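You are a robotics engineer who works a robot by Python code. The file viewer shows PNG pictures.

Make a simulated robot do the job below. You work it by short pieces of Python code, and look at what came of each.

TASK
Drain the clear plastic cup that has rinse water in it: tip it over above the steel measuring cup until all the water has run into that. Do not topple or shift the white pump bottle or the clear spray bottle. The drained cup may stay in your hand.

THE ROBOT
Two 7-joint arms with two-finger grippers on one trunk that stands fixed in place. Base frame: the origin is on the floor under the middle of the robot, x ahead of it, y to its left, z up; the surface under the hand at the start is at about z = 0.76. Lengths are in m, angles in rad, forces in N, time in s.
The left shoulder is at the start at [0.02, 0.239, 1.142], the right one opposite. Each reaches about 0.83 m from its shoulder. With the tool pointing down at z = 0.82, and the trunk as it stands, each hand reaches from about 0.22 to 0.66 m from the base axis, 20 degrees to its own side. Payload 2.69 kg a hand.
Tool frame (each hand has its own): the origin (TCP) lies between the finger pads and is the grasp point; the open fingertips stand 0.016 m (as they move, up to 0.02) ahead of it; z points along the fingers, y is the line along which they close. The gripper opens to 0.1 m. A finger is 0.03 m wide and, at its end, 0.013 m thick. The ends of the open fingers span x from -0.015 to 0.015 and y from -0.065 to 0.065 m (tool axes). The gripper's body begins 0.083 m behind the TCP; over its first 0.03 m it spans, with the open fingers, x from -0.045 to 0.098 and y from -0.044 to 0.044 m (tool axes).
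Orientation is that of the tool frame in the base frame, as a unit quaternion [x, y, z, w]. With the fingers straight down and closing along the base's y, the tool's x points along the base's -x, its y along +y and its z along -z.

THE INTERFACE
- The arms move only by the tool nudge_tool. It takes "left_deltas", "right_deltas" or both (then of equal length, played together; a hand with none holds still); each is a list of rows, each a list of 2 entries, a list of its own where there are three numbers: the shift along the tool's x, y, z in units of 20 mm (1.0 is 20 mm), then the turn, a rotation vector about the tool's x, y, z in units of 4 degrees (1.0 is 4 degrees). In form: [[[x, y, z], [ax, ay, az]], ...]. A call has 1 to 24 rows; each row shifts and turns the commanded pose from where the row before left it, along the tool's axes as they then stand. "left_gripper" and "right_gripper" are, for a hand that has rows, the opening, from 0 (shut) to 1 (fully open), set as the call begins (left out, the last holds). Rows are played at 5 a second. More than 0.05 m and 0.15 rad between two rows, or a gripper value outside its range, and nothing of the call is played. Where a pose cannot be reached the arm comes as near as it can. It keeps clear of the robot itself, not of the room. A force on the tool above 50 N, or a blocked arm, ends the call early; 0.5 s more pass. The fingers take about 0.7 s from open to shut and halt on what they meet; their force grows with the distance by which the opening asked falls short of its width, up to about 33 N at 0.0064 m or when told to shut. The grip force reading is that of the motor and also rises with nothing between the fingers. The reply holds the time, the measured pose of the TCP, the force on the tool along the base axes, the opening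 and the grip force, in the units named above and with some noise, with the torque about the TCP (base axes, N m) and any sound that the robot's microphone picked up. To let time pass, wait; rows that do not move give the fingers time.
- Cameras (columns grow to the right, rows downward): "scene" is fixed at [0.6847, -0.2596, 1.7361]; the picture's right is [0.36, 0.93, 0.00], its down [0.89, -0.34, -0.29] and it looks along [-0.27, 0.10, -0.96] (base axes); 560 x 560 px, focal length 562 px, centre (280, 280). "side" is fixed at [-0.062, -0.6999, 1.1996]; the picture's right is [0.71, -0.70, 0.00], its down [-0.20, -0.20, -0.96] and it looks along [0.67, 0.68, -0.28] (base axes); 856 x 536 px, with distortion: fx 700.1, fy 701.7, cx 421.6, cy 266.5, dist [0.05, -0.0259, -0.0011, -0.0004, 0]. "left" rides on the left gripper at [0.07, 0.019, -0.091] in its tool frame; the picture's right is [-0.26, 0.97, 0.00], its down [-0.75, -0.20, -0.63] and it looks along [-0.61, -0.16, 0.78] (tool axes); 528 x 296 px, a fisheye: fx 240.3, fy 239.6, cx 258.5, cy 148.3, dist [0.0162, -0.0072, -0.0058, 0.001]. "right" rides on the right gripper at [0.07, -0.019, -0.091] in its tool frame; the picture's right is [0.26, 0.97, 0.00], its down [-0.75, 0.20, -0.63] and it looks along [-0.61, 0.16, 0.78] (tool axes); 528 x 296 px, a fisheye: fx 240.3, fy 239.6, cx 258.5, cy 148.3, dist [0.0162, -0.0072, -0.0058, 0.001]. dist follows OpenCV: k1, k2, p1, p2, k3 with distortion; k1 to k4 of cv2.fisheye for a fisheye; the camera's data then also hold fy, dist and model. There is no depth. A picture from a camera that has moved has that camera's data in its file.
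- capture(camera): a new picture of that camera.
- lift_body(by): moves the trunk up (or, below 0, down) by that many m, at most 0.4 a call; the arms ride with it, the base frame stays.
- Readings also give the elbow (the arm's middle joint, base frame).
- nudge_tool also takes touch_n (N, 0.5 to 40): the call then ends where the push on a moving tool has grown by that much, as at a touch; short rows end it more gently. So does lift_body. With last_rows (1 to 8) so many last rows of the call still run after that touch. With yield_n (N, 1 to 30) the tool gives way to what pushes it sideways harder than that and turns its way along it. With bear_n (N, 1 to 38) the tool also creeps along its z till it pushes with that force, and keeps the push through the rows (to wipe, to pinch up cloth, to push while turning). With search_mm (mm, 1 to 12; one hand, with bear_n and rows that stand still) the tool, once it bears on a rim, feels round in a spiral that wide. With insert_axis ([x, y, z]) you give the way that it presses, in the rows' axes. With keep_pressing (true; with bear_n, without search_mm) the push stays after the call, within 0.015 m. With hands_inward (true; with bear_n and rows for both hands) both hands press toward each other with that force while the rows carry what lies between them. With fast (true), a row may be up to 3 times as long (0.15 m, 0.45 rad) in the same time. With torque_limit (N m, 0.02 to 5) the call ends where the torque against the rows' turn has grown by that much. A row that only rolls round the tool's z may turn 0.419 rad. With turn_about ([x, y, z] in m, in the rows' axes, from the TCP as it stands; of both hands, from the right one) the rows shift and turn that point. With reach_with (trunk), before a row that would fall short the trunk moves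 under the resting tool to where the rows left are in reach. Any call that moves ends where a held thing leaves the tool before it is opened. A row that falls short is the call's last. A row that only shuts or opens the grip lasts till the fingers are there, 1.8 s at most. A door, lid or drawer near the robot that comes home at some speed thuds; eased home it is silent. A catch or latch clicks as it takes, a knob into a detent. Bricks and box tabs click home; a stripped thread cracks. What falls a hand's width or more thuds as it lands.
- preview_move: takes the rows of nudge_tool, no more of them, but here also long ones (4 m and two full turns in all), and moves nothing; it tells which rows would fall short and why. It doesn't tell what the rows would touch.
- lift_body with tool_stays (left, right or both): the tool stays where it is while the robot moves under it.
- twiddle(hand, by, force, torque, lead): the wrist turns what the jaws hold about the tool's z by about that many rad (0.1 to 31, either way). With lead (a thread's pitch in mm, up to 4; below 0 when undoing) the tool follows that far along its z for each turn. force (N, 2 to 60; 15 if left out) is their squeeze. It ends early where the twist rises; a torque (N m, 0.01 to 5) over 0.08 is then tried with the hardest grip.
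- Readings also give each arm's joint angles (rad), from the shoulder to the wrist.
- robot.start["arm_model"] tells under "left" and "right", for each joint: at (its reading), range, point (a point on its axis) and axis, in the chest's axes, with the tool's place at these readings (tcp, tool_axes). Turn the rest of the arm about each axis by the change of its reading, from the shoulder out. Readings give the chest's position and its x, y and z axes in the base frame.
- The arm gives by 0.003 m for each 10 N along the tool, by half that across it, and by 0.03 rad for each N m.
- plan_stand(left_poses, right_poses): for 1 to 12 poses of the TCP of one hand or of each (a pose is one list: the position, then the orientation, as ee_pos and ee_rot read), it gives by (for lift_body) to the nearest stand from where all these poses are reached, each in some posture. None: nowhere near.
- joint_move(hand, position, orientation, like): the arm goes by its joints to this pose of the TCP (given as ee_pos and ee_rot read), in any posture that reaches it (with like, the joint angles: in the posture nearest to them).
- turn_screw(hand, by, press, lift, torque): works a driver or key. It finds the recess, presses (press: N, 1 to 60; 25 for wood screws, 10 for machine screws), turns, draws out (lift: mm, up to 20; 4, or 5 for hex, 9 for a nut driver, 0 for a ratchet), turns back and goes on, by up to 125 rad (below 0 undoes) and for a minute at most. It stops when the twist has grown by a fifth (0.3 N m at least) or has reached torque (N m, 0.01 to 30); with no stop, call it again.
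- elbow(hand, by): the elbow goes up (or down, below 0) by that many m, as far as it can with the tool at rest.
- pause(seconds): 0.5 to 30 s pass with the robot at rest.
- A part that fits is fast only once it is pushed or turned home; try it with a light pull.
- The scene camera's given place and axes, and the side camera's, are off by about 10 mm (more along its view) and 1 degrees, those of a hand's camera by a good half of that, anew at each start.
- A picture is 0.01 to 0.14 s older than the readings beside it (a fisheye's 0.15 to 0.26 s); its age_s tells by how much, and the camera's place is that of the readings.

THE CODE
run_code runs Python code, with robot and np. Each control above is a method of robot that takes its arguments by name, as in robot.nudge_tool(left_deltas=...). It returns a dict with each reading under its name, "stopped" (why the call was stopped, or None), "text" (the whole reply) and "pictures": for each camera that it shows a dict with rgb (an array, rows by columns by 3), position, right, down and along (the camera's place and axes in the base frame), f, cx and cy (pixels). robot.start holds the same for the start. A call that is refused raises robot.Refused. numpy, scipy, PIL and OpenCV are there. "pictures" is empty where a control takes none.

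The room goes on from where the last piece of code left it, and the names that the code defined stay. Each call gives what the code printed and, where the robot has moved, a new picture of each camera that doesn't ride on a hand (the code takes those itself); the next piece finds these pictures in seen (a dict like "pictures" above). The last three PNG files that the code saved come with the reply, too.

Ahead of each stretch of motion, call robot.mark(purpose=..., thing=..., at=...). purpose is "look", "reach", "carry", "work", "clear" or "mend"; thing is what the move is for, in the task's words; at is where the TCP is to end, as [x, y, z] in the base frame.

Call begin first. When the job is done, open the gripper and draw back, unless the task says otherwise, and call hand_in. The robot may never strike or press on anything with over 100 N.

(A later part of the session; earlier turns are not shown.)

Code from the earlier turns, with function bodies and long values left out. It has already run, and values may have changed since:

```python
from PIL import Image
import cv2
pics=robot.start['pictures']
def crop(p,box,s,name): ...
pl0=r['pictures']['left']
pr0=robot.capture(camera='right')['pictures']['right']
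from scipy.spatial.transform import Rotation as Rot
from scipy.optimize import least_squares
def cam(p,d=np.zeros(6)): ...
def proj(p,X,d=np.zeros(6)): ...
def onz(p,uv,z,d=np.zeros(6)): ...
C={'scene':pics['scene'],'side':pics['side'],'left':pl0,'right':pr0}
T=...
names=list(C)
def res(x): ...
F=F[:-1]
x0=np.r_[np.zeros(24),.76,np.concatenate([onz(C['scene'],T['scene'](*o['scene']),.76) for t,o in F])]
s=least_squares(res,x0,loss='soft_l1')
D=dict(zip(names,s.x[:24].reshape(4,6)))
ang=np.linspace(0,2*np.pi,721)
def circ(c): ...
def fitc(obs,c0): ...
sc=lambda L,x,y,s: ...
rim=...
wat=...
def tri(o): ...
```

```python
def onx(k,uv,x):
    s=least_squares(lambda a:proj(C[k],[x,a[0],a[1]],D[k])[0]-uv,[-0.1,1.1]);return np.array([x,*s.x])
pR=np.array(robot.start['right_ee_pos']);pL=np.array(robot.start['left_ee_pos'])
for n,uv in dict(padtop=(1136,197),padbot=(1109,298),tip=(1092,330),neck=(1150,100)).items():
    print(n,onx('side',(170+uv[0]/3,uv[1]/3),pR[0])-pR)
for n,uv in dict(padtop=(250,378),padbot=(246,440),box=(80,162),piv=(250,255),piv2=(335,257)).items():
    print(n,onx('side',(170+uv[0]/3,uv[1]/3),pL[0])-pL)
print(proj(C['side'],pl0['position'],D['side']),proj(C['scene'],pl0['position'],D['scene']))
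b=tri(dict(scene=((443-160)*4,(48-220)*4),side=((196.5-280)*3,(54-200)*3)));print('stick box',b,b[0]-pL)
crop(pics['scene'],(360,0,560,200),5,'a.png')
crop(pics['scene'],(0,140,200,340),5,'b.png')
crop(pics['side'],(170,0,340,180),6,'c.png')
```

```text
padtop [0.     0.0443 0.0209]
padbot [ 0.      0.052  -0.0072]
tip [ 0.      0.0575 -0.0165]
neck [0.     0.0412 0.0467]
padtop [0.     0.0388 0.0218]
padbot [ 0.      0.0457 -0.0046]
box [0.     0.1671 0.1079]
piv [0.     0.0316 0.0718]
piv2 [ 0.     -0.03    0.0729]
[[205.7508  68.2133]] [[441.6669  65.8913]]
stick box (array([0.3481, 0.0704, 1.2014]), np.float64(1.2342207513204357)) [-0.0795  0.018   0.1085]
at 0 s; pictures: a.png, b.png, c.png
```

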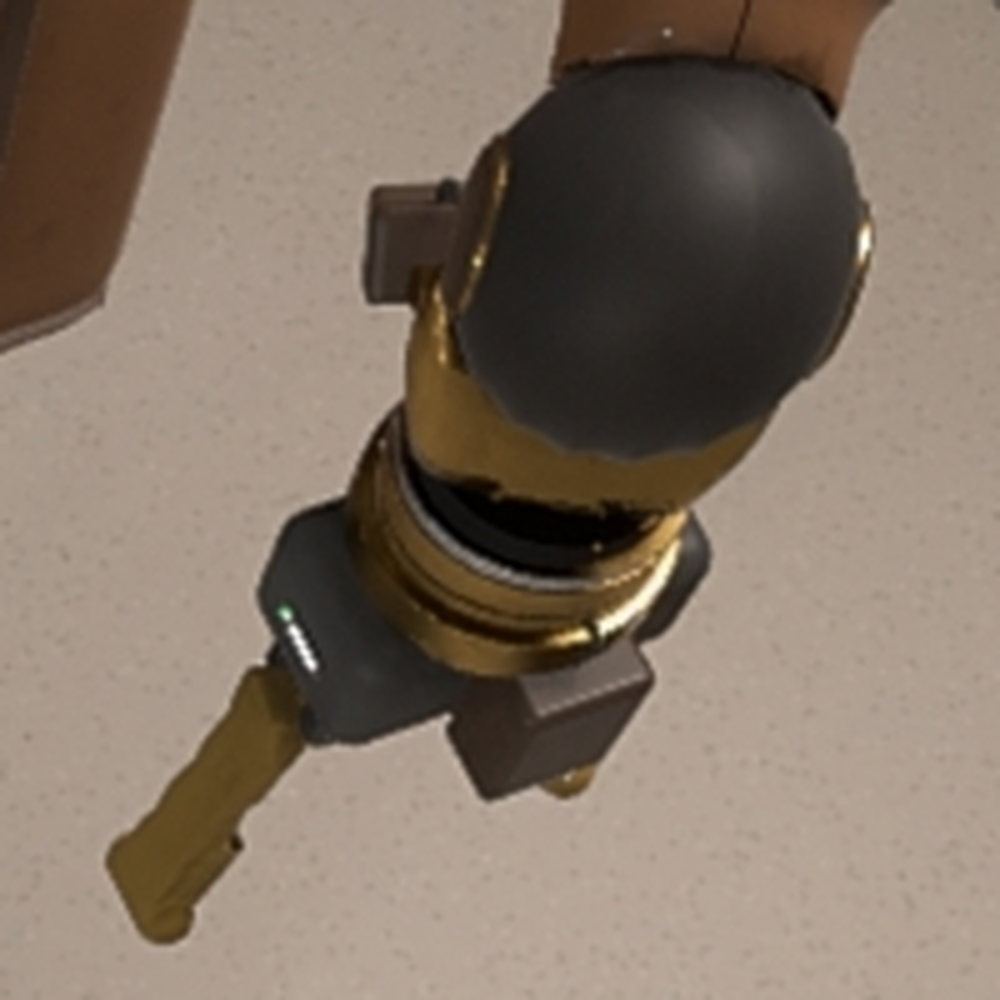

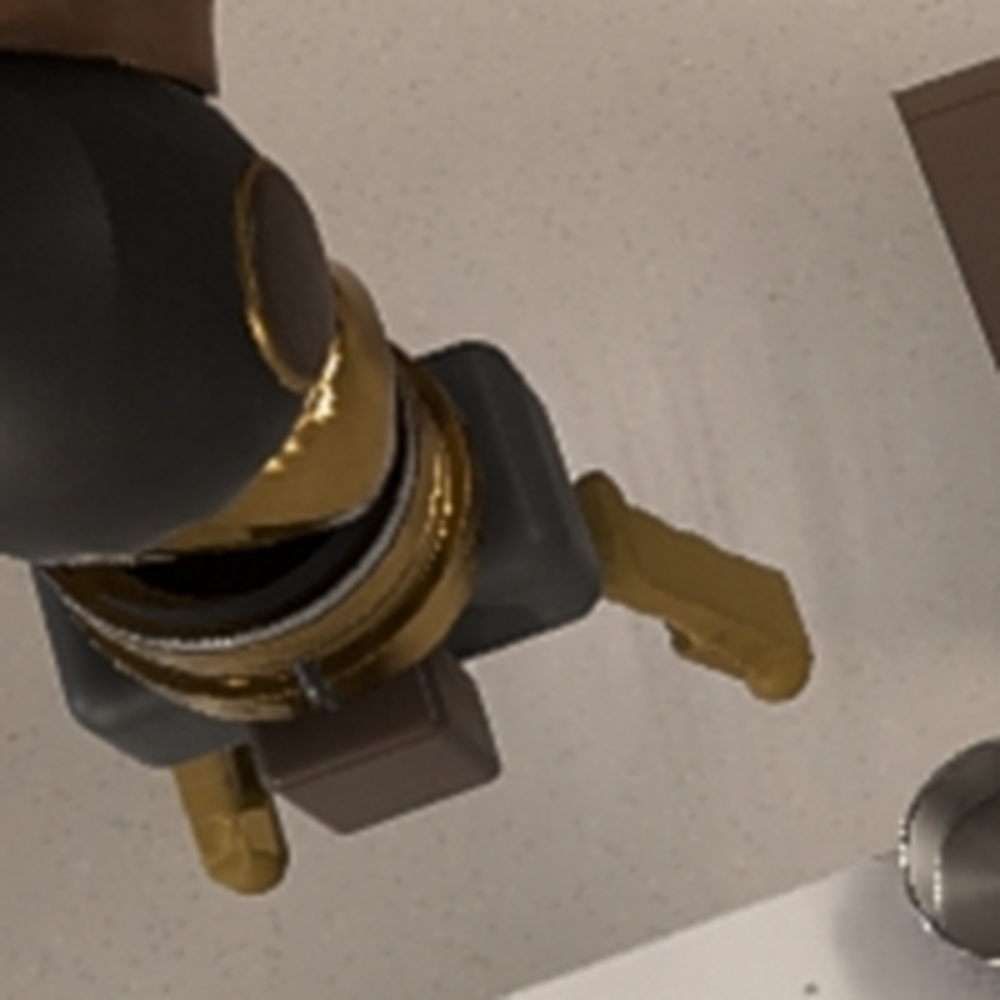

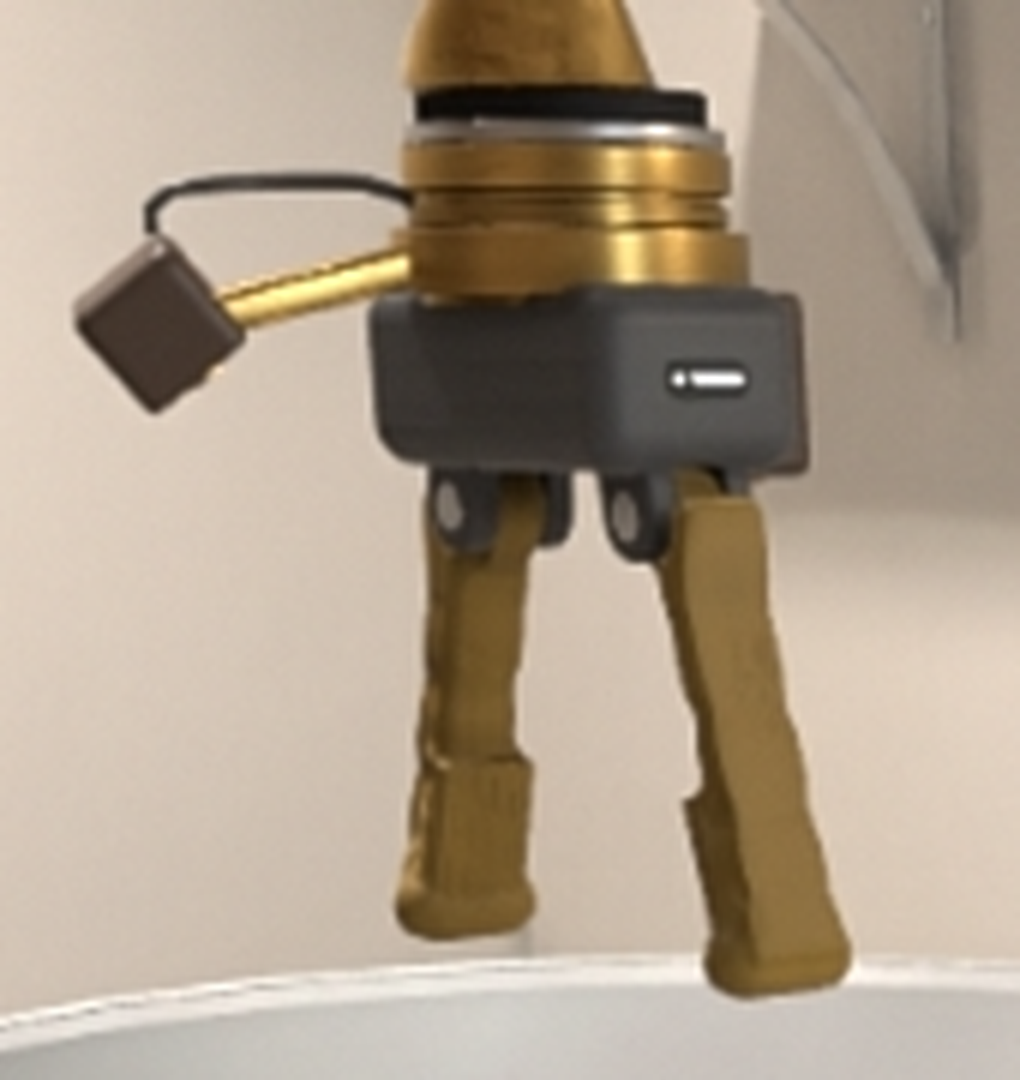

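```python
from scipy.spatial.transform import Slerp
CUP=np.array([0.5144,0.0337,0.7595]);STEEL=np.array([0.430,-0.2945,0.811])
def ori(yaw,pitch):
    y,p=np.radians([yaw,pitch])
    z=np.array([np.cos(y)*np.cos(p),np.sin(y)*np.cos(p),-np.sin(p)])
    x=np.array([np.cos(y)*np.sin(p),np.sin(y)*np.sin(p),np.cos(p)])
    return Rot.from_matrix(np.array([x,np.cross(z,x),z]).T)
def rows_of(p,R,poses):
    out=[]
    for q,S in poses:
        out.append([(R.inv().apply(np.array(q)-p)/.02).tolist(),((R.inv()*S).as_rotvec()/np.radians(4)).tolist()]);p,R=np.array(q),S
    return out
def hd(yaw): return np.array([np.cos(np.radians(yaw)),np.sin(np.radians(yaw)),0])
P0=np.array(robot.start['left_ee_pos']);R0=Rot.from_quat(robot.start['left_ee_rot'])
AM=robot.start['arm_model']['left'];CH=np.array(robot.start['chest position']);CA=np.array(robot.start['chest axes']).T
def fk(q):
    R=np.eye(3);t=np.zeros(3);pts=[];ax=[]
    for i in range(7):
        a=np.array(AM['axis'][i]);p=np.array(AM['point'][i])
        pts.append(R@p+t);ax.append(R@a)
        Ri=Rot.from_rotvec(a*(q[i]-AM['at'][i])).as_matrix()
        t=t+R@(p-Ri@p);R=R@Ri
    return CH+CA@(R@np.array(AM['tcp'])+t),Rot.from_matrix(CA@R@np.array(AM['tool_axes']).T),CH+np.array(pts)@CA.T,np.array(ax)@CA.T
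print(fk(AM['at'])[0],fk(AM['at'])[1].as_quat())
lim=np.array(AM['range'])
def track(q,poses,n=12):
    q=np.array(q,float);out=[];p0,S0,_,_=fk(q)
    for p1,S1 in poses:
        for u in np.linspace(0,1,n+1)[1:]:
            pt=p0+(p1-p0)*u;St=S0*Rot.from_rotvec((S0.inv()*S1).as_rotvec()*u)
            for it in range(3):
                p,S,pts,ax=fk(q)
                J=np.vstack([np.cross(ax,p-pts).T,.3*ax.T]);e=np.r_[pt-p,.3*(St*S.inv()).as_rotvec()]
                q=np.clip(q+J.T@np.linalg.solve(J@J.T+1e-4*np.eye(6),e),lim[:,0],lim[:,1])
        p0,S0=p1,S1;out.append((q.copy(),np.linalg.norm(e),pts[3],pts[5]))
    return out
def plan(yg,yp,pitch):
    Rg=ori(yg,pitch);G=CUP+[0,0,.033]
    lip=Rg.inv().apply(CUP+[0,0,.07]+.0455*hd(yg-90)-G)
    pre=G-.085*hd(yg)+[0,0,.04]
    po=[((P0+pre)/2,R0*Rot.from_rotvec((R0.inv()*Rg).as_rotvec()/2)),(pre,Rg),(G,Rg),(G+[-.02,0,.08],Rg)]
    for th,h in [(0,.09),(50,.05),(85,.03),(115,.025)]:
        S=Rot.from_rotvec(hd(yp)*np.radians(th))*ori(yp,pitch)
        po.append((STEEL+[0,0,h]-.01*hd(yp-90)-S.apply(lip),S))
    return po
for a in [(-35,-60,22),(-50,-65,22),(-65,-65,22),(-75,-75,22)]:
    po=plan(*a);print('==',a)
    for o in track(AM['at'],po): print(o[0].round(2),round(o[1],3),o[2].round(2),o[3].round(2))
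    print(robot.preview_move(left_deltas=rows_of(P0,R0,po))['text'])
```

```text
[0.41   0.0519 1.1011] [0.0001 1.     0.0009 0.0085]
== (-35, -60, 22)
[ 2.32  0.42  0.48  2.01  0.31 -0.23  0.82] 0.0 [0.26 0.36 1.33] [0.4  0.2  1.12]
[ 0.84  0.86  1.59  2.11 -0.33  0.7   1.42] 0.0 [0.19 0.46 0.99] [0.29 0.19 0.91]
[ 0.87  0.61  1.61  1.74 -0.33  0.58  1.44] 0.0 [0.24 0.4  0.96] [0.36 0.14 0.87]
[ 1.03  0.7   1.57  2.01 -0.11  0.75  1.35] 0.0 [0.25 0.42 1.  ] [0.34 0.14 0.95]
[ 1.18 -0.1   1.42  1.26  0.13  0.39  1.2 ] 0.0 [0.31 0.18 1.02] [ 0.38 -0.1   0.94]
[ 1.25 -0.19  1.21  1.27 -0.25  0.79  0.94] 0.0 [0.31 0.15 1.03] [ 0.34 -0.13  0.92]
[ 1.29 -0.32  1.01  1.22 -0.41  1.05  0.68] 0.0 [0.3  0.11 1.04] [ 0.31 -0.14  0.89]
[ 1.28 -0.4   0.85  1.14 -0.53  1.21  0.39] 0.018 [0.29 0.09 1.04] [ 0.3  -0.14  0.86]
left hand would fall short: row 8 (row 8: the arm would meet the robot's body; short by 0.007 m and 0.122 rad; the last pose is in reach with the trunk moved by -0.05 m; with reach_with the robot looks for a place from which the rows are in reach)
== (-50, -65, 22)
[ 2.3   0.37  0.44  1.87  0.29 -0.46  0.79] 0.0 [0.27 0.34 1.33] [0.43 0.21 1.12]
[0.75 0.93 1.8  1.97 0.2  0.24 0.81] 0.0 [0.17 0.48 0.99] [0.34 0.24 0.91]
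[0.8  0.65 1.76 1.65 0.2  0.21 0.78] 0.0 [0.22 0.41 0.96] [0.39 0.18 0.87]
[0.94 0.75 1.74 1.92 0.31 0.39 0.81] 0.0 [0.23 0.44 0.99] [0.37 0.18 0.95]
[ 1.11 -0.09  1.54  1.2   0.46  0.3   0.72] 0.0 [0.31 0.18 1.  ] [ 0.4  -0.1   0.94]
[ 1.02 -0.13  1.54  1.25 -0.29  0.59  0.53] 0.0 [0.29 0.17 0.97] [ 0.36 -0.12  0.92]
[ 1.02 -0.19  1.39  1.21 -0.7   0.78  0.39] 0.0 [0.28 0.15 0.97] [ 0.33 -0.13  0.89]
[ 1.04 -0.25  1.23  1.14 -0.94  0.93  0.21] 0.0 [0.28 0.13 0.98] [ 0.31 -0.14  0.86]
every row is in reach
== (-65, -65, 22)
[ 2.27  0.31  0.41  1.73  0.25 -0.68  0.76] 0.0 [0.28 0.33 1.32] [0.47 0.21 1.12]
[ 1.4   0.86  1.05  1.74  0.78 -0.26  0.45] 0.0 [0.24 0.47 1.09] [0.4  0.28 0.91]
[ 1.24  0.6   1.17  1.49  0.84 -0.23  0.41] 0.0 [0.28 0.4  1.04] [0.43 0.21 0.87]
[ 1.36  0.74  1.25  1.77  0.88 -0.04  0.42] 0.0 [0.27 0.43 1.08] [0.41 0.21 0.95]
[ 1.01 -0.1   1.68  1.2   0.59  0.35  0.43] 0.0 [0.29 0.18 0.97] [ 0.4  -0.1   0.94]
[ 0.89 -0.14  1.71  1.25 -0.27  0.55  0.28] 0.0 [0.27 0.17 0.95] [ 0.36 -0.12  0.92]
[ 0.86 -0.17  1.6   1.21 -0.79  0.66  0.2 ] 0.0 [0.26 0.15 0.94] [ 0.33 -0.13  0.89]
[ 0.89 -0.22  1.45  1.14 -1.11  0.79  0.09] 0.0 [0.26 0.14 0.94] [ 0.31 -0.14  0.86]
every row is in reach
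== (-75, -75, 22)
[ 2.23  0.27  0.41  1.62  0.22 -0.81  0.74] 0.0 [0.29 0.32 1.31] [0.49 0.21 1.13]
[ 1.59  0.69  0.73  1.54  0.73 -0.59  0.61] 0.0 [0.28 0.43 1.13] [0.44 0.3  0.91]
[ 1.43  0.47  0.85  1.35  0.81 -0.52  0.58] 0.0 [0.31 0.36 1.08] [0.47 0.22 0.87]
[ 1.63  0.59  0.86  1.64  0.83 -0.38  0.6 ] 0.0 [0.3  0.4  1.14] [0.45 0.22 0.95]
[ 1.38 -0.2   1.11  1.03  1.03 -0.08  0.57] 0.0 [0.32 0.15 1.07] [ 0.43 -0.1   0.94]
[ 0.93 -0.14  1.72  1.15 -0.02  0.31  0.05] 0.0 [0.28 0.17 0.96] [ 0.39 -0.11  0.92]
[ 0.69 -0.19  1.91  1.17 -0.77  0.26 -0.13] 0.0 [0.23 0.15 0.91] [ 0.36 -0.12  0.89]
[ 0.26 -0.4   2.52  1.13 -1.31 -0.26 -0.84] 0.043 [0.12 0.1  0.87] [ 0.34 -0.1   0.84]
every row is in reach
at 0 s; pictures: scene, side
```

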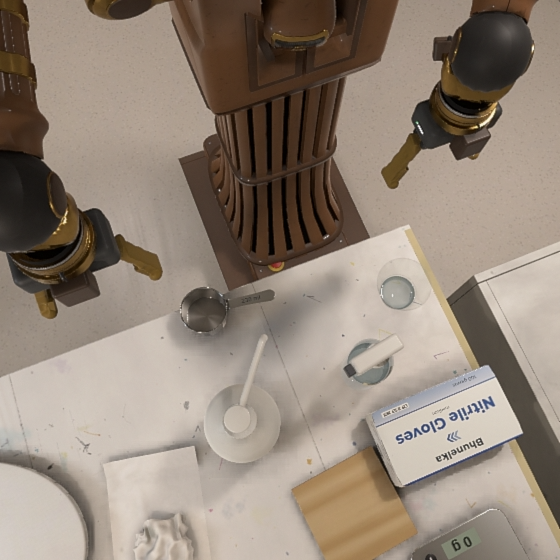

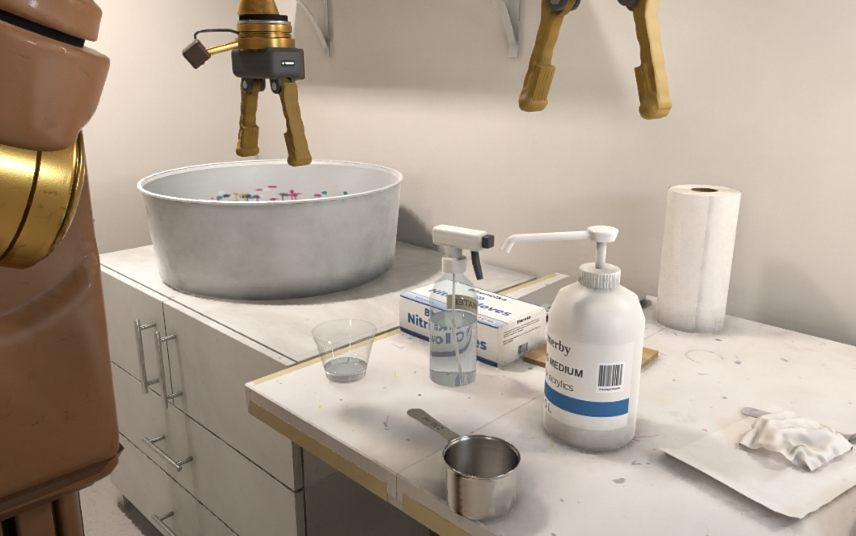

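```python
def box(x,y,z,n=7):
    return np.array(np.meshgrid(np.linspace(*x,n),np.linspace(*y,n),np.linspace(*z,n))).reshape(3,-1).T
a24=np.linspace(0,2*np.pi,48,endpoint=False)
def cyl(r0,r1,z0,z1,n=10):
    return np.concatenate([np.stack([r*np.cos(a24),r*np.sin(a24),np.full(48,z)],1) for r,z in zip(np.linspace(r0,r1,n),np.linspace(z0,z1,n))])
def hand(w):
    return np.concatenate([box((-.015,.015),(w/2,w/2+.018),(-.075,.02),12),box((-.015,.015),(-w/2-.018,-w/2),(-.075,.02),12),box((-.048,.04),(-.044,.044),(-.115,-.083)),box((.06,.1),(0,.04),(-.13,-.085)),cyl(.045,.055,-.115,-.25)])
def dcyl(P,c,r,top):
    return np.hypot(np.maximum(np.hypot(P[:,0]-c[0],P[:,1]-c[1])-r,0),np.maximum(P[:,2]-top,0)).min()
def dseg(P,a,b,r):
    a,b=np.array(a),np.array(b);t=np.clip((P-a)@(b-a)/((b-a)@(b-a)),0,1);return np.linalg.norm(P-a-t[:,None]*(b-a),axis=1).min()-r
def clear(P):
    tb=np.linalg.norm(np.stack([np.maximum(.398-P[:,0],0),np.maximum(P[:,1]-.115,0),np.maximum(P[:,2]-.76,0)],1),axis=1).min()
    return {k:round(float(v),3) for k,v in dict(table=tb,steel=dcyl(P,STEEL,.041,.812),handle=dseg(P,[.436,-.255,.805],[.446,-.18,.805],.011),pump=dcyl(P,[.632,-.295],.062,.96),noz=dseg(P,[.545,-.225,.995],[.632,-.295,1.0],.012),spray=dcyl(P,[.617,-.081],.036,.98)).items()}
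YG,YP,PIT=-50,-55,20
Rg=ori(YG,PIT);G=CUP+[0,0,.033]
cupT=Rg.inv().apply(cyl(.028,.0455,0,.07)+CUP-G)
rimT=Rg.inv().apply(circ([*CUP[:2],CUP[2]+.07,.0455])-G);axT=Rg.inv().apply([0,0,1])
def pour(rho,yp=None):
    S=ori(YP if yp is None else yp,PIT)*Rot.from_rotvec([0,0,np.radians(rho)])
    S2=ori(YP if yp is None else yp,PIT)*Rot.from_rotvec([0,0,np.radians(max(rho,1))])
    a=S2.apply(axT);th=np.degrees(np.arccos(a[2]));d=np.r_[a[:2]/np.linalg.norm(a[:2]),0]
    lip=rimT[np.argmin(S2.apply(rimT)[:,2])]
    h=np.interp(th,[0,25,40,53,70,85,100,120],[.085,.069,.058,.049,.037,.026,.020,.020])
    back=np.interp(th,[0,50,80,110],[.014,.012,.009,.002])
    return STEEL+[0,0,h]-back*d-S.apply(lip),S,th
for rho in [0,20,35,45,55,65,75,85,95,110,125,135]:
    p,S,th=pour(rho);print(rho,round(th),p,clear(S.apply(np.r_[hand(.074),cupT])+p))
pre=G-.09*Rg.apply([0,0,1])
print(clear(Rg.apply(hand(.1))+G))
po=[((P0+pre)/2,R0*Rot.from_rotvec((R0.inv()*Rg).as_rotvec()/2)),(pre,Rg),(G,Rg),(G+[-.02,0,.08],Rg)]+[pour(r)[:2] for r in (0,45,90,135)]
for o in track(AM['at'],po): print(o[0].round(2),round(o[1],3),o[2].round(2),o[3].round(2))
print(robot.preview_move(left_deltas=rows_of(P0,R0,po))['text'])
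print((R0.inv()*Rg).magnitude())
for uv in [(270,300),(165,283),(393,262)]: print(onz(C['side'],uv,.706,D['side']))
def ease(n,k=4,k2=None):
    k2=k if k2 is None else k2
    i=np.arange(n);w=np.minimum(1,np.minimum((i+1)/(k+1),(n-i)/(k2+1)));return np.cumsum(w)/w.sum()
def bez(Ps,u):
    Ps=[np.array(p,float) for p in Ps]
    while len(Ps)>1: Ps=[a+(b-a)*u for a,b in zip(Ps,Ps[1:])]
    return Ps[0]
def slerp(A,B,u): return A*Rot.from_rotvec((A.inv()*B).as_rotvec()*u)
app=[(bez([P0,P0+[0,.03,-.08],pre-.04*hd(YG)+[0,0,.05],pre],u),slerp(R0,Rg,u)) for u in ease(24,3)]
rows=rows_of(P0,R0,app);A=np.array(rows);print(np.linalg.norm(A[:,0],axis=1).max()*.02,np.linalg.norm(A[:,1],axis=1).max()*np.radians(4))
print(robot.preview_move(left_deltas=rows)['text'])
print([round(dcyl(S.apply(hand(.1))+p,CUP,.046,.83),3) for p,S in app])
print([clear(S.apply(hand(.1))+p)['spray'] for p,S in app])
```

```text
0 1 [ 0.4787 -0.2604  0.8584] {'table': 0.065, 'steel': 0.013, 'handle': 0.014, 'pump': 0.043, 'noz': 0.081, 'spray': 0.125}
20 19 [ 0.4881 -0.2588  0.8636] {'table': 0.063, 'steel': 0.014, 'handle': 0.023, 'pump': 0.034, 'noz': 0.077, 'spray': 0.115}
35 33 [ 0.4922 -0.2604  0.8678] {'table': 0.06, 'steel': 0.008, 'handle': 0.018, 'pump': 0.031, 'noz': 0.069, 'spray': 0.106}
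45 42 [ 0.4932 -0.2624  0.8706] {'table': 0.057, 'steel': 0.006, 'handle': 0.018, 'pump': 0.028, 'noz': 0.064, 'spray': 0.104}
55 51 [ 0.4928 -0.2654  0.8736] {'table': 0.056, 'steel': 0.009, 'handle': 0.02, 'pump': 0.028, 'noz': 0.064, 'spray': 0.107}
65 61 [ 0.4903 -0.2691  0.8761] {'table': 0.056, 'steel': 0.011, 'handle': 0.022, 'pump': 0.032, 'noz': 0.063, 'spray': 0.114}
75 70 [ 0.4868 -0.2737  0.8781] {'table': 0.058, 'steel': 0.011, 'handle': 0.023, 'pump': 0.04, 'noz': 0.063, 'spray': 0.123}
85 79 [ 0.4817 -0.278   0.879 ] {'table': 0.059, 'steel': 0.009, 'handle': 0.021, 'pump': 0.048, 'noz': 0.07, 'spray': 0.136}
95 88 [ 0.4745 -0.2829  0.8799] {'table': 0.06, 'steel': 0.008, 'handle': 0.019, 'pump': 0.057, 'noz': 0.071, 'spray': 0.145}
110 101 [ 0.4617 -0.2895  0.8826] {'table': 0.062, 'steel': 0.01, 'handle': 0.02, 'pump': 0.07, 'noz': 0.085, 'spray': 0.151}
125 113 [ 0.4483 -0.2938  0.8873] {'table': 0.07, 'steel': 0.018, 'handle': 0.025, 'pump': 0.08, 'noz': 0.104, 'spray': 0.16}
135 120 [ 0.4408 -0.2954  0.889 ] {'table': 0.071, 'steel': 0.019, 'handle': 0.025, 'pump': 0.085, 'noz': 0.11, 'spray': 0.166}
{'table': 0.012, 'steel': 0.229, 'handle': 0.144, 'pump': 0.246, 'noz': 0.273, 'spray': 0.102}
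[ 2.28  0.39  0.45  1.87  0.29 -0.46  0.76] 0.0 [0.27 0.35 1.32] [0.43 0.21 1.11]
[0.64 0.91 1.91 1.93 0.24 0.19 0.7 ] 0.0 [0.16 0.48 0.97] [0.34 0.25 0.89]
[0.74 0.64 1.84 1.64 0.25 0.18 0.67] 0.0 [0.21 0.41 0.94] [0.39 0.18 0.86]
[0.84 0.74 1.84 1.91 0.33 0.37 0.71] 0.0 [0.22 0.44 0.98] [0.37 0.18 0.94]
[ 0.84 -0.1   1.81  1.29  0.13  0.5   0.71] 0.0 [0.26 0.18 0.94] [ 0.37 -0.1   0.93]
[ 1.1  -0.1   1.52  1.25  0.05  0.46  0.4 ] 0.0 [0.3  0.18 1.  ] [ 0.38 -0.1   0.94]
[ 1.32 -0.18  1.23  1.26 -0.06  0.51  0.1 ] 0.0 [0.32 0.15 1.06] [ 0.37 -0.12  0.95]
[ 1.57 -0.33  0.95  1.35 -0.07  0.65 -0.23] 0.0 [0.32 0.11 1.13] [ 0.33 -0.14  0.96]
every row is in reach
2.434108008632195
[0.7012 0.5247 0.706 ]
[0.5982 0.7929 0.706 ]
[1.0779 0.5514 0.706 ]
0.015422134969805736 0.11590990517296196
every row is in reach
[np.float64(0.243), np.float64(0.238), np.float64(0.229), np.float64(0.215), np.float64(0.201), np.float64(0.188), np.float64(0.175), np.float64(0.163), np.float64(0.151), np.float64(0.139), np.float64(0.128), np.float64(0.113), np.float64(0.099), np.float64(0.085), np.float64(0.072), np.float64(0.06), np.float64(0.05), np.float64(0.043), np.float64(0.039), np.float64(0.036), np.float64(0.034), np.float64(0.033), np.float64(0.032), np.float64(0.033)]
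[0.175, 0.171, 0.166, 0.159, 0.153, 0.148, 0.144, 0.142, 0.143, 0.145, 0.148, 0.15, 0.152, 0.155, 0.159, 0.163, 0.168, 0.172, 0.177, 0.181, 0.183, 0.183, 0.183, 0.183]
at 0 s; pictures: scene, side
```

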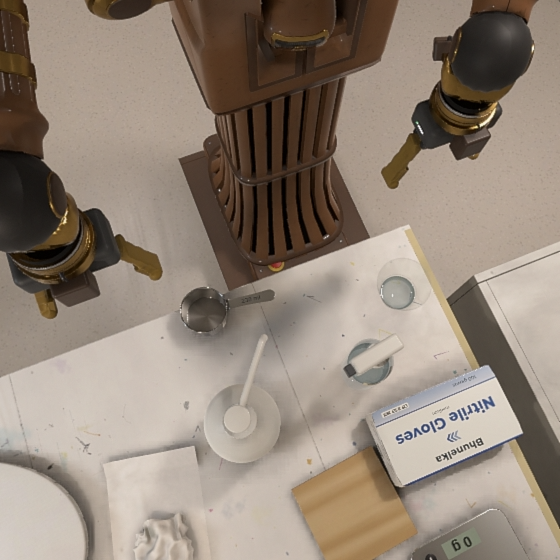

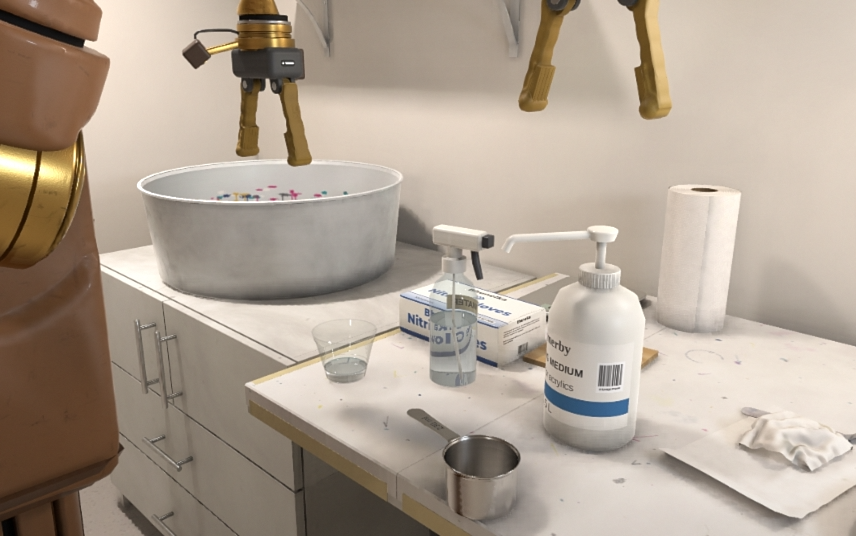

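```python
robot.mark(purpose='reach',thing='clear plastic cup with rinse water',at=G.tolist())
r=robot.nudge_tool(left_deltas=rows,left_gripper=1.0)
print(r['text']);cmd=app[-1];print(cmd[0],cmd[1].as_quat())
pl1=robot.capture(camera='left')['pictures']['left']
def over(p,sets,name,d=np.zeros(6),bx=None,s=3):
    im=np.asarray(p['rgb']).astype(np.uint8);bx=bx or (0,0,im.shape[1],im.shape[0])
    im=cv2.resize(im[bx[1]:bx[3],bx[0]:bx[2]],None,fx=s,fy=s,interpolation=cv2.INTER_CUBIC)
    for P in sets:
        for u,v in (proj(p,P,d)-bx[:2])*s: cv2.circle(im,(int(u),int(v)),2,(255,0,0),-1)
    Image.fromarray(im).save(name)
over(pl1,[circ(rim)[::20],circ(wat)[::30]],'a.png')
```

```text
time: 6.3
left_ee_pos: [0.4577, 0.0999, 0.8223]
left_ee_rot: [0.741, -0.347, 0.52, 0.245]
left_ft_force: [0.2, 0.2, -1.0]
left_torque: [0.02, -0.03, 0.0]
left_gripper_width: 0.1002
left_grasp_force: 0.0
left_joint angles: [0.555, 0.923, 1.988, 1.997, 0.278, 0.216, 0.614]
left_elbow: [0.1429, 0.4783, 0.965]
right_ee_pos: [0.4605, -0.376, 1.1703]
right_ee_rot: [0.0, 1.0, 0.002, -0.001]
right_ft_force: [1.1, -0.4, -0.4]
right_torque: [0.02, -0.01, 0.01]
right_gripper_width: 0.0999
right_grasp_force: 0.1
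right_joint angles: [2.808, 0.192, -0.206, 1.463, -0.108, -1.299, -0.232]
right_elbow: [0.1516, -0.3078, 1.4289]
left joints allow a turn about the tool's z of: [6.283, -3.316]
trunk travel left (down, up): [-0.368, 0.322]
chest position: [0.0207, 0.0001, 1.1416]
chest axes: [[0.9999, -0.0001, -0.0172], [0.0001, 1.0, 0.0], [0.0172, 0.0, 0.9999]]
[0.46   0.0985 0.8233] [-0.7424  0.3462 -0.5198 -0.2424]
at 6 s; pictures: scene, side, a.png
```

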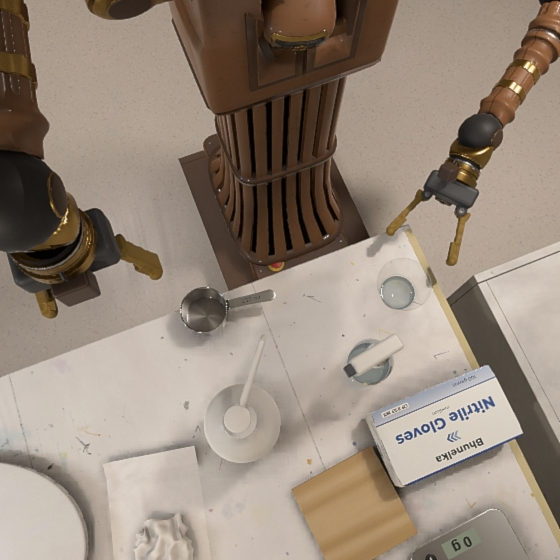

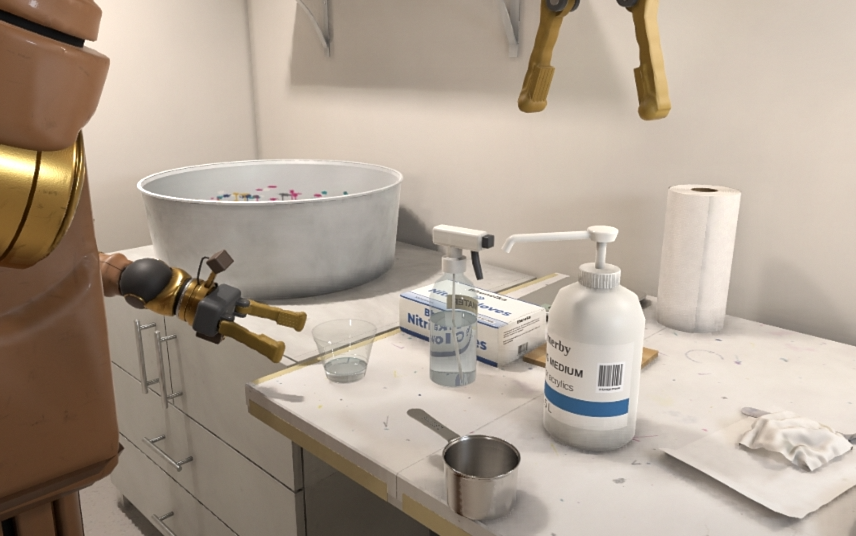

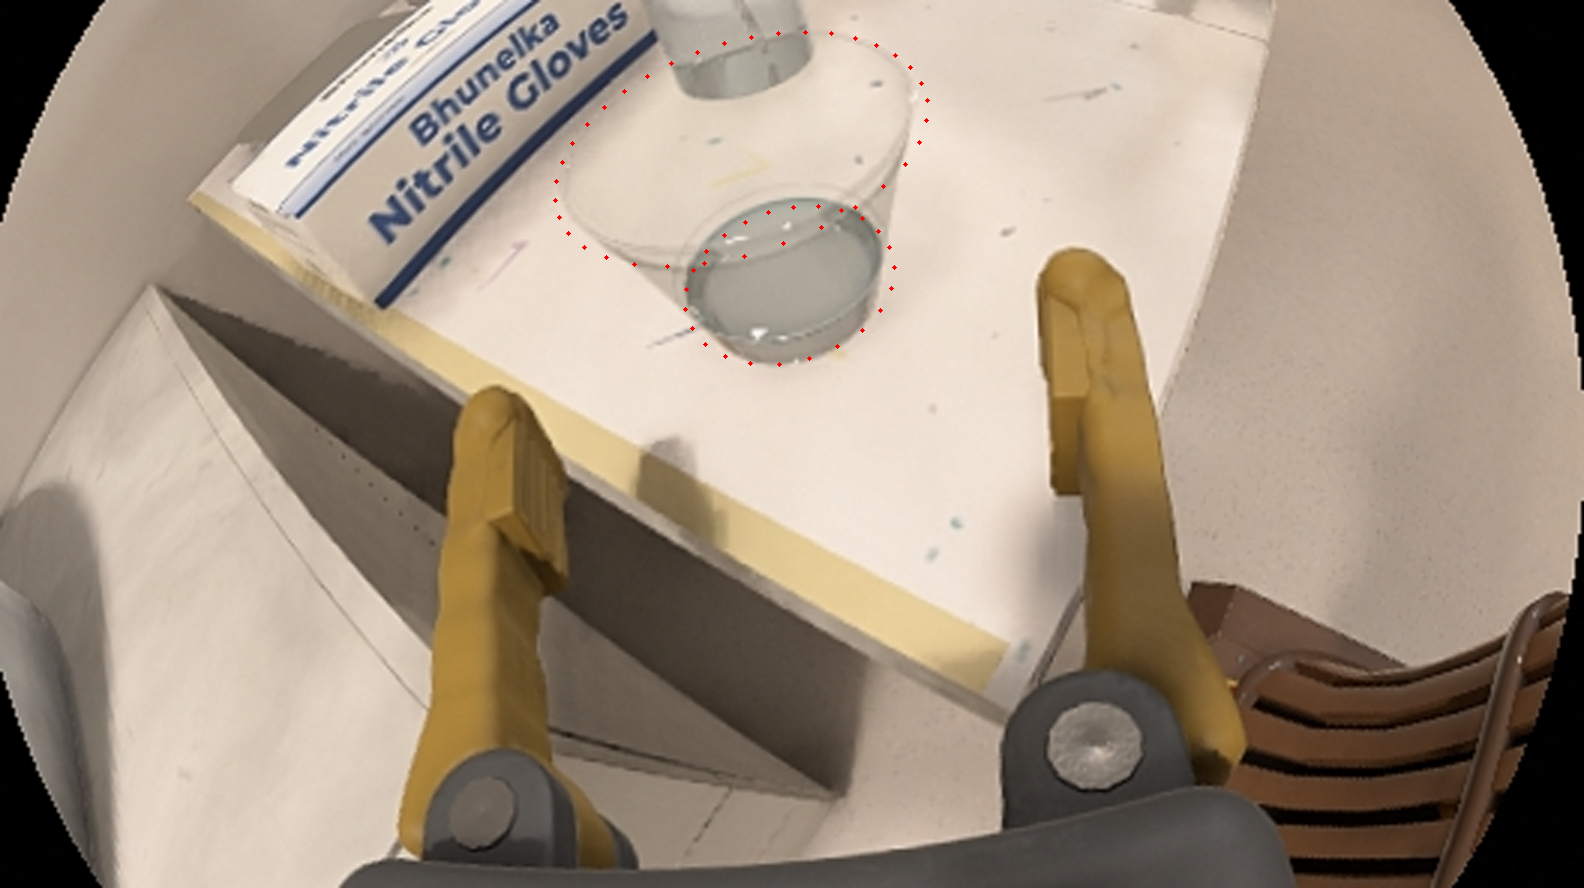

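```python
p=np.array(r['left_ee_pos']);S=Rot.from_quat(r['left_ee_rot'])
tips=S.apply([[x,y,z] for x in (-.011,.011) for y,z in [(.057,.016),(-.057,.016),(.0443,-.021),(-.0443,-.021)]])+p
Fp=s.x[25:].reshape(-1,3)
over(pl1,[circ(rim)[::20],circ(wat)[::30],tips,Fp],'a.png',D['left'])
over(seen['scene'],[circ(rim)[::20],tips],'b.png',D['scene'],(360,160,500,320),6)
over(seen['side'],[circ(rim)[::20],tips],'c.png',D['side'],(170,240,400,400),5)
```

```text
at 6 s; pictures: a.png, b.png, c.png
```

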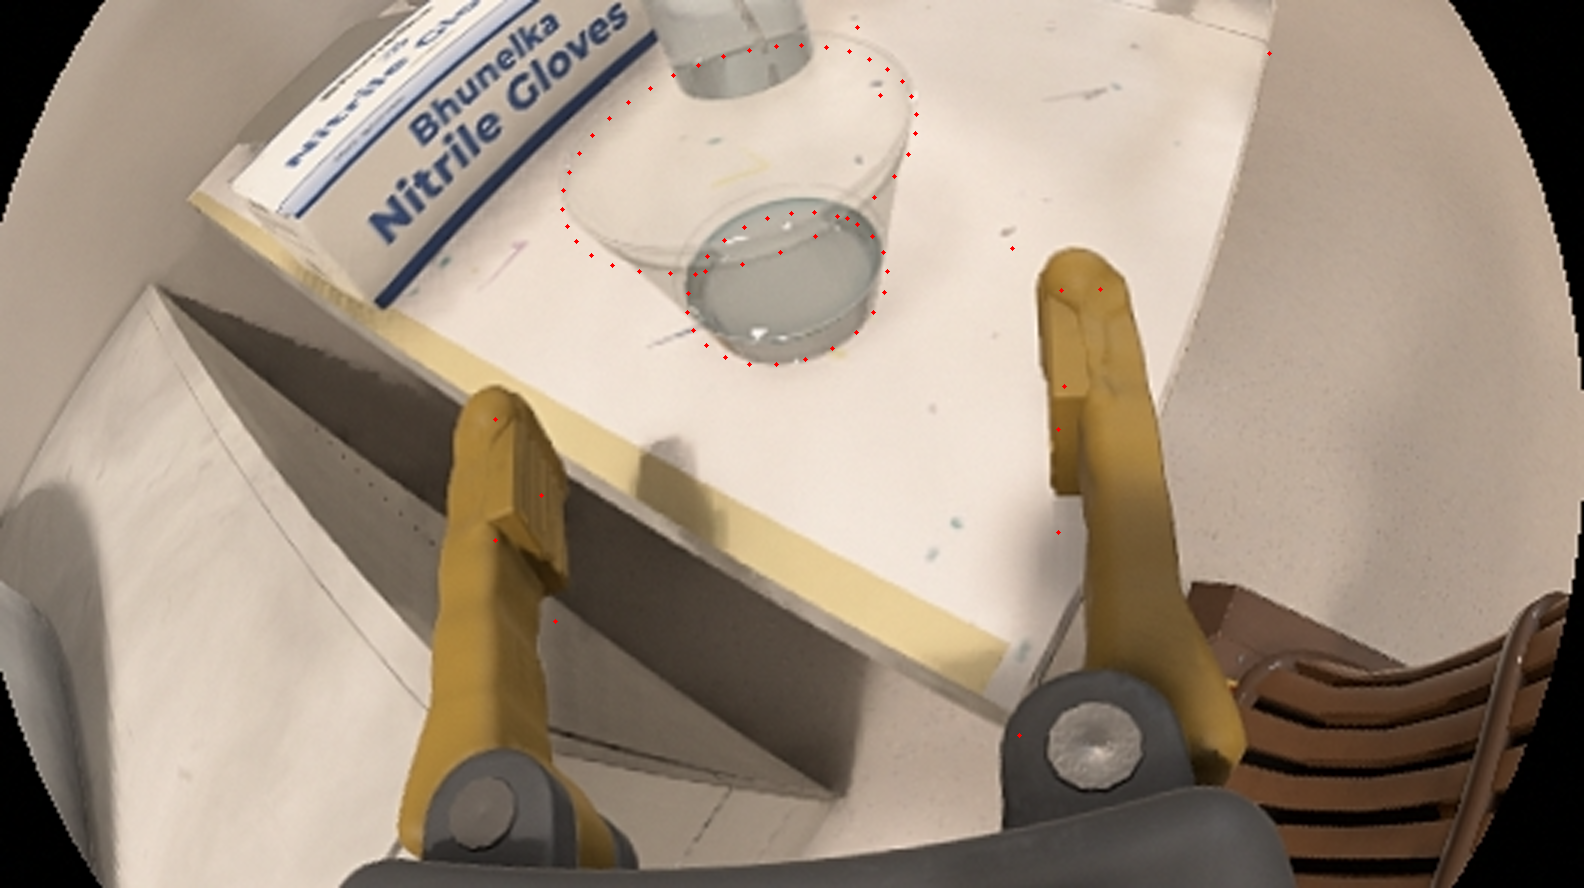

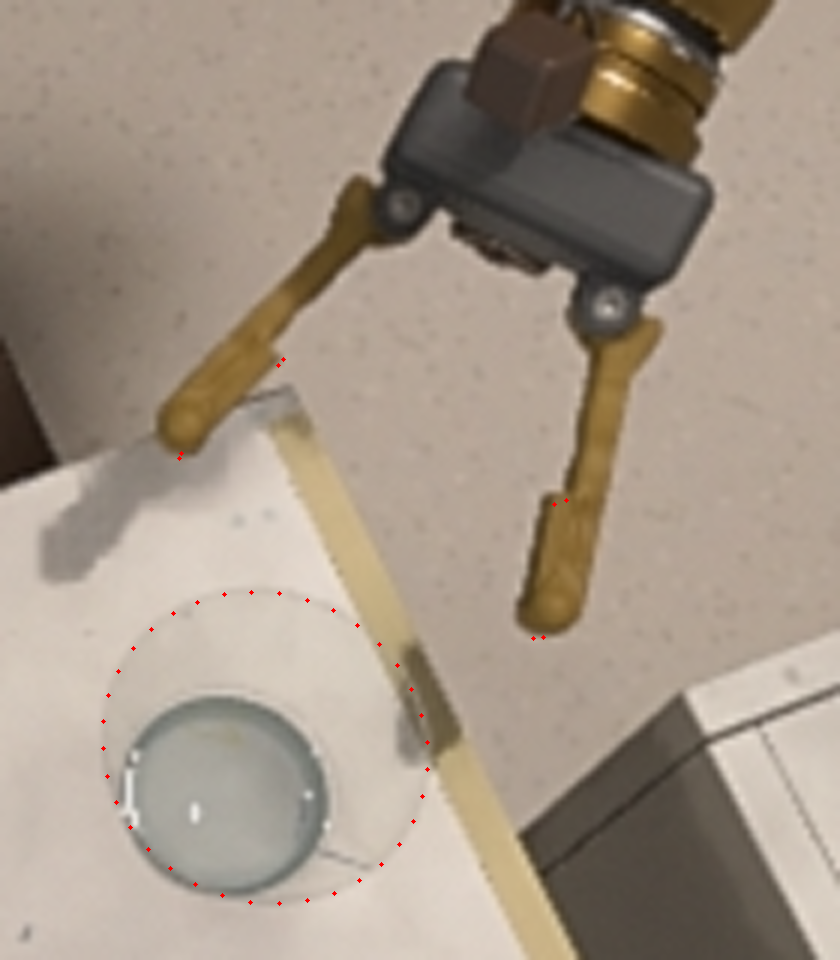

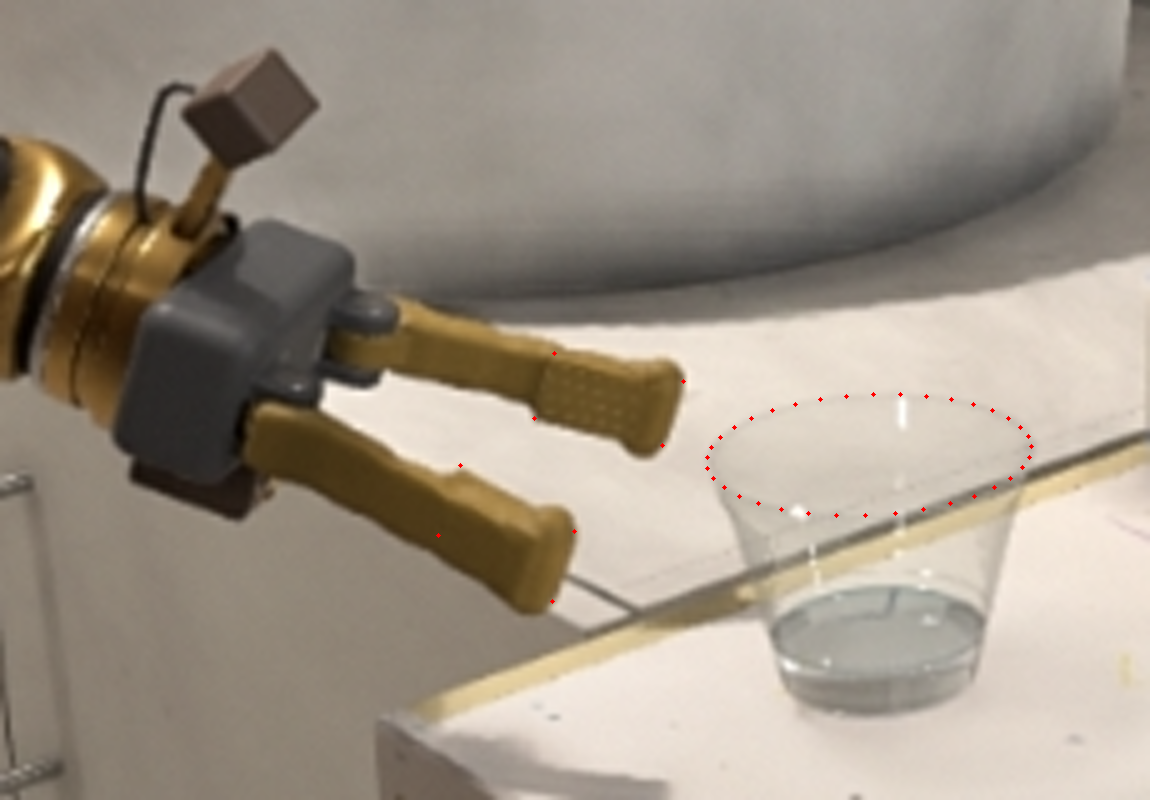

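```python
def go(poses,**kw):
    global cmd,r
    r=robot.nudge_tool(left_deltas=rows_of(*cmd,poses),**kw);cmd=poses[-1]
    print('\n'.join(l for l in r['text'].split('\n') if not l.startswith(('right','chest a','trunk'))));print('cmd',cmd[0],cmd[1].as_quat())
    return r
go([(pre+(G-pre)*u,Rg) for u in ease(8,1,3)])
if not r['stopped']:
    go([cmd],left_gripper=0.71)
pl2=robot.capture(camera='left')['pictures']['left']
over(pl2,[],'a.png')
over(robot.capture(camera='scene')['pictures']['scene'],[circ(rim)[::20]],'b.png',D['scene'],(360,180,500,340),6)
over(robot.capture(camera='side')['pictures']['side'],[circ(rim)[::20]],'c.png',D['side'],(170,240,400,400),5)
```

```text
time: 8.3
left_ee_pos: [0.5129, 0.034, 0.7952]
left_ee_rot: [0.74, -0.348, 0.52, 0.246]
left_ft_force: [-0.3, 0.0, -0.1]
left_torque: [0.02, -0.01, 0.0]
left_gripper_width: 0.1002
left_grasp_force: 0.1
left_joint angles: [0.675, 0.66, 1.902, 1.717, 0.288, 0.213, 0.586]
left_elbow: [0.1963, 0.4156, 0.9334]
left joints allow a turn about the tool's z of: [6.283, -3.491]
chest position: [0.0207, 0.0001, 1.1416]
cmd [0.5144 0.0337 0.7925] [ 0.7424 -0.3462  0.5198  0.2424]
time: 9.2
left_ee_pos: [0.5132, 0.0351, 0.7958]
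left_ee_rot: [0.74, -0.347, 0.521, 0.246]
left_ft_force: [-0.5, -0.8, 1.2]
left_mean force: [0.29, 0.0, 0.87]
left_torque: [-0.02, -0.05, -0.03]
left_gripper_width: 0.0747
left_grasp_force: 10.3
left_joint angles: [0.675, 0.661, 1.904, 1.719, 0.288, 0.213, 0.586]
left_elbow: [0.1989, 0.414, 0.9351]
left joints allow a turn about the tool's z of: [6.283, -3.491]
chest position: [0.0206, 0.0001, 1.1416]
cmd [0.5144 0.0337 0.7925] [ 0.7424 -0.3462  0.5198  0.2424]
at 9 s; pictures: scene, side, a.png, b.png, c.png
```

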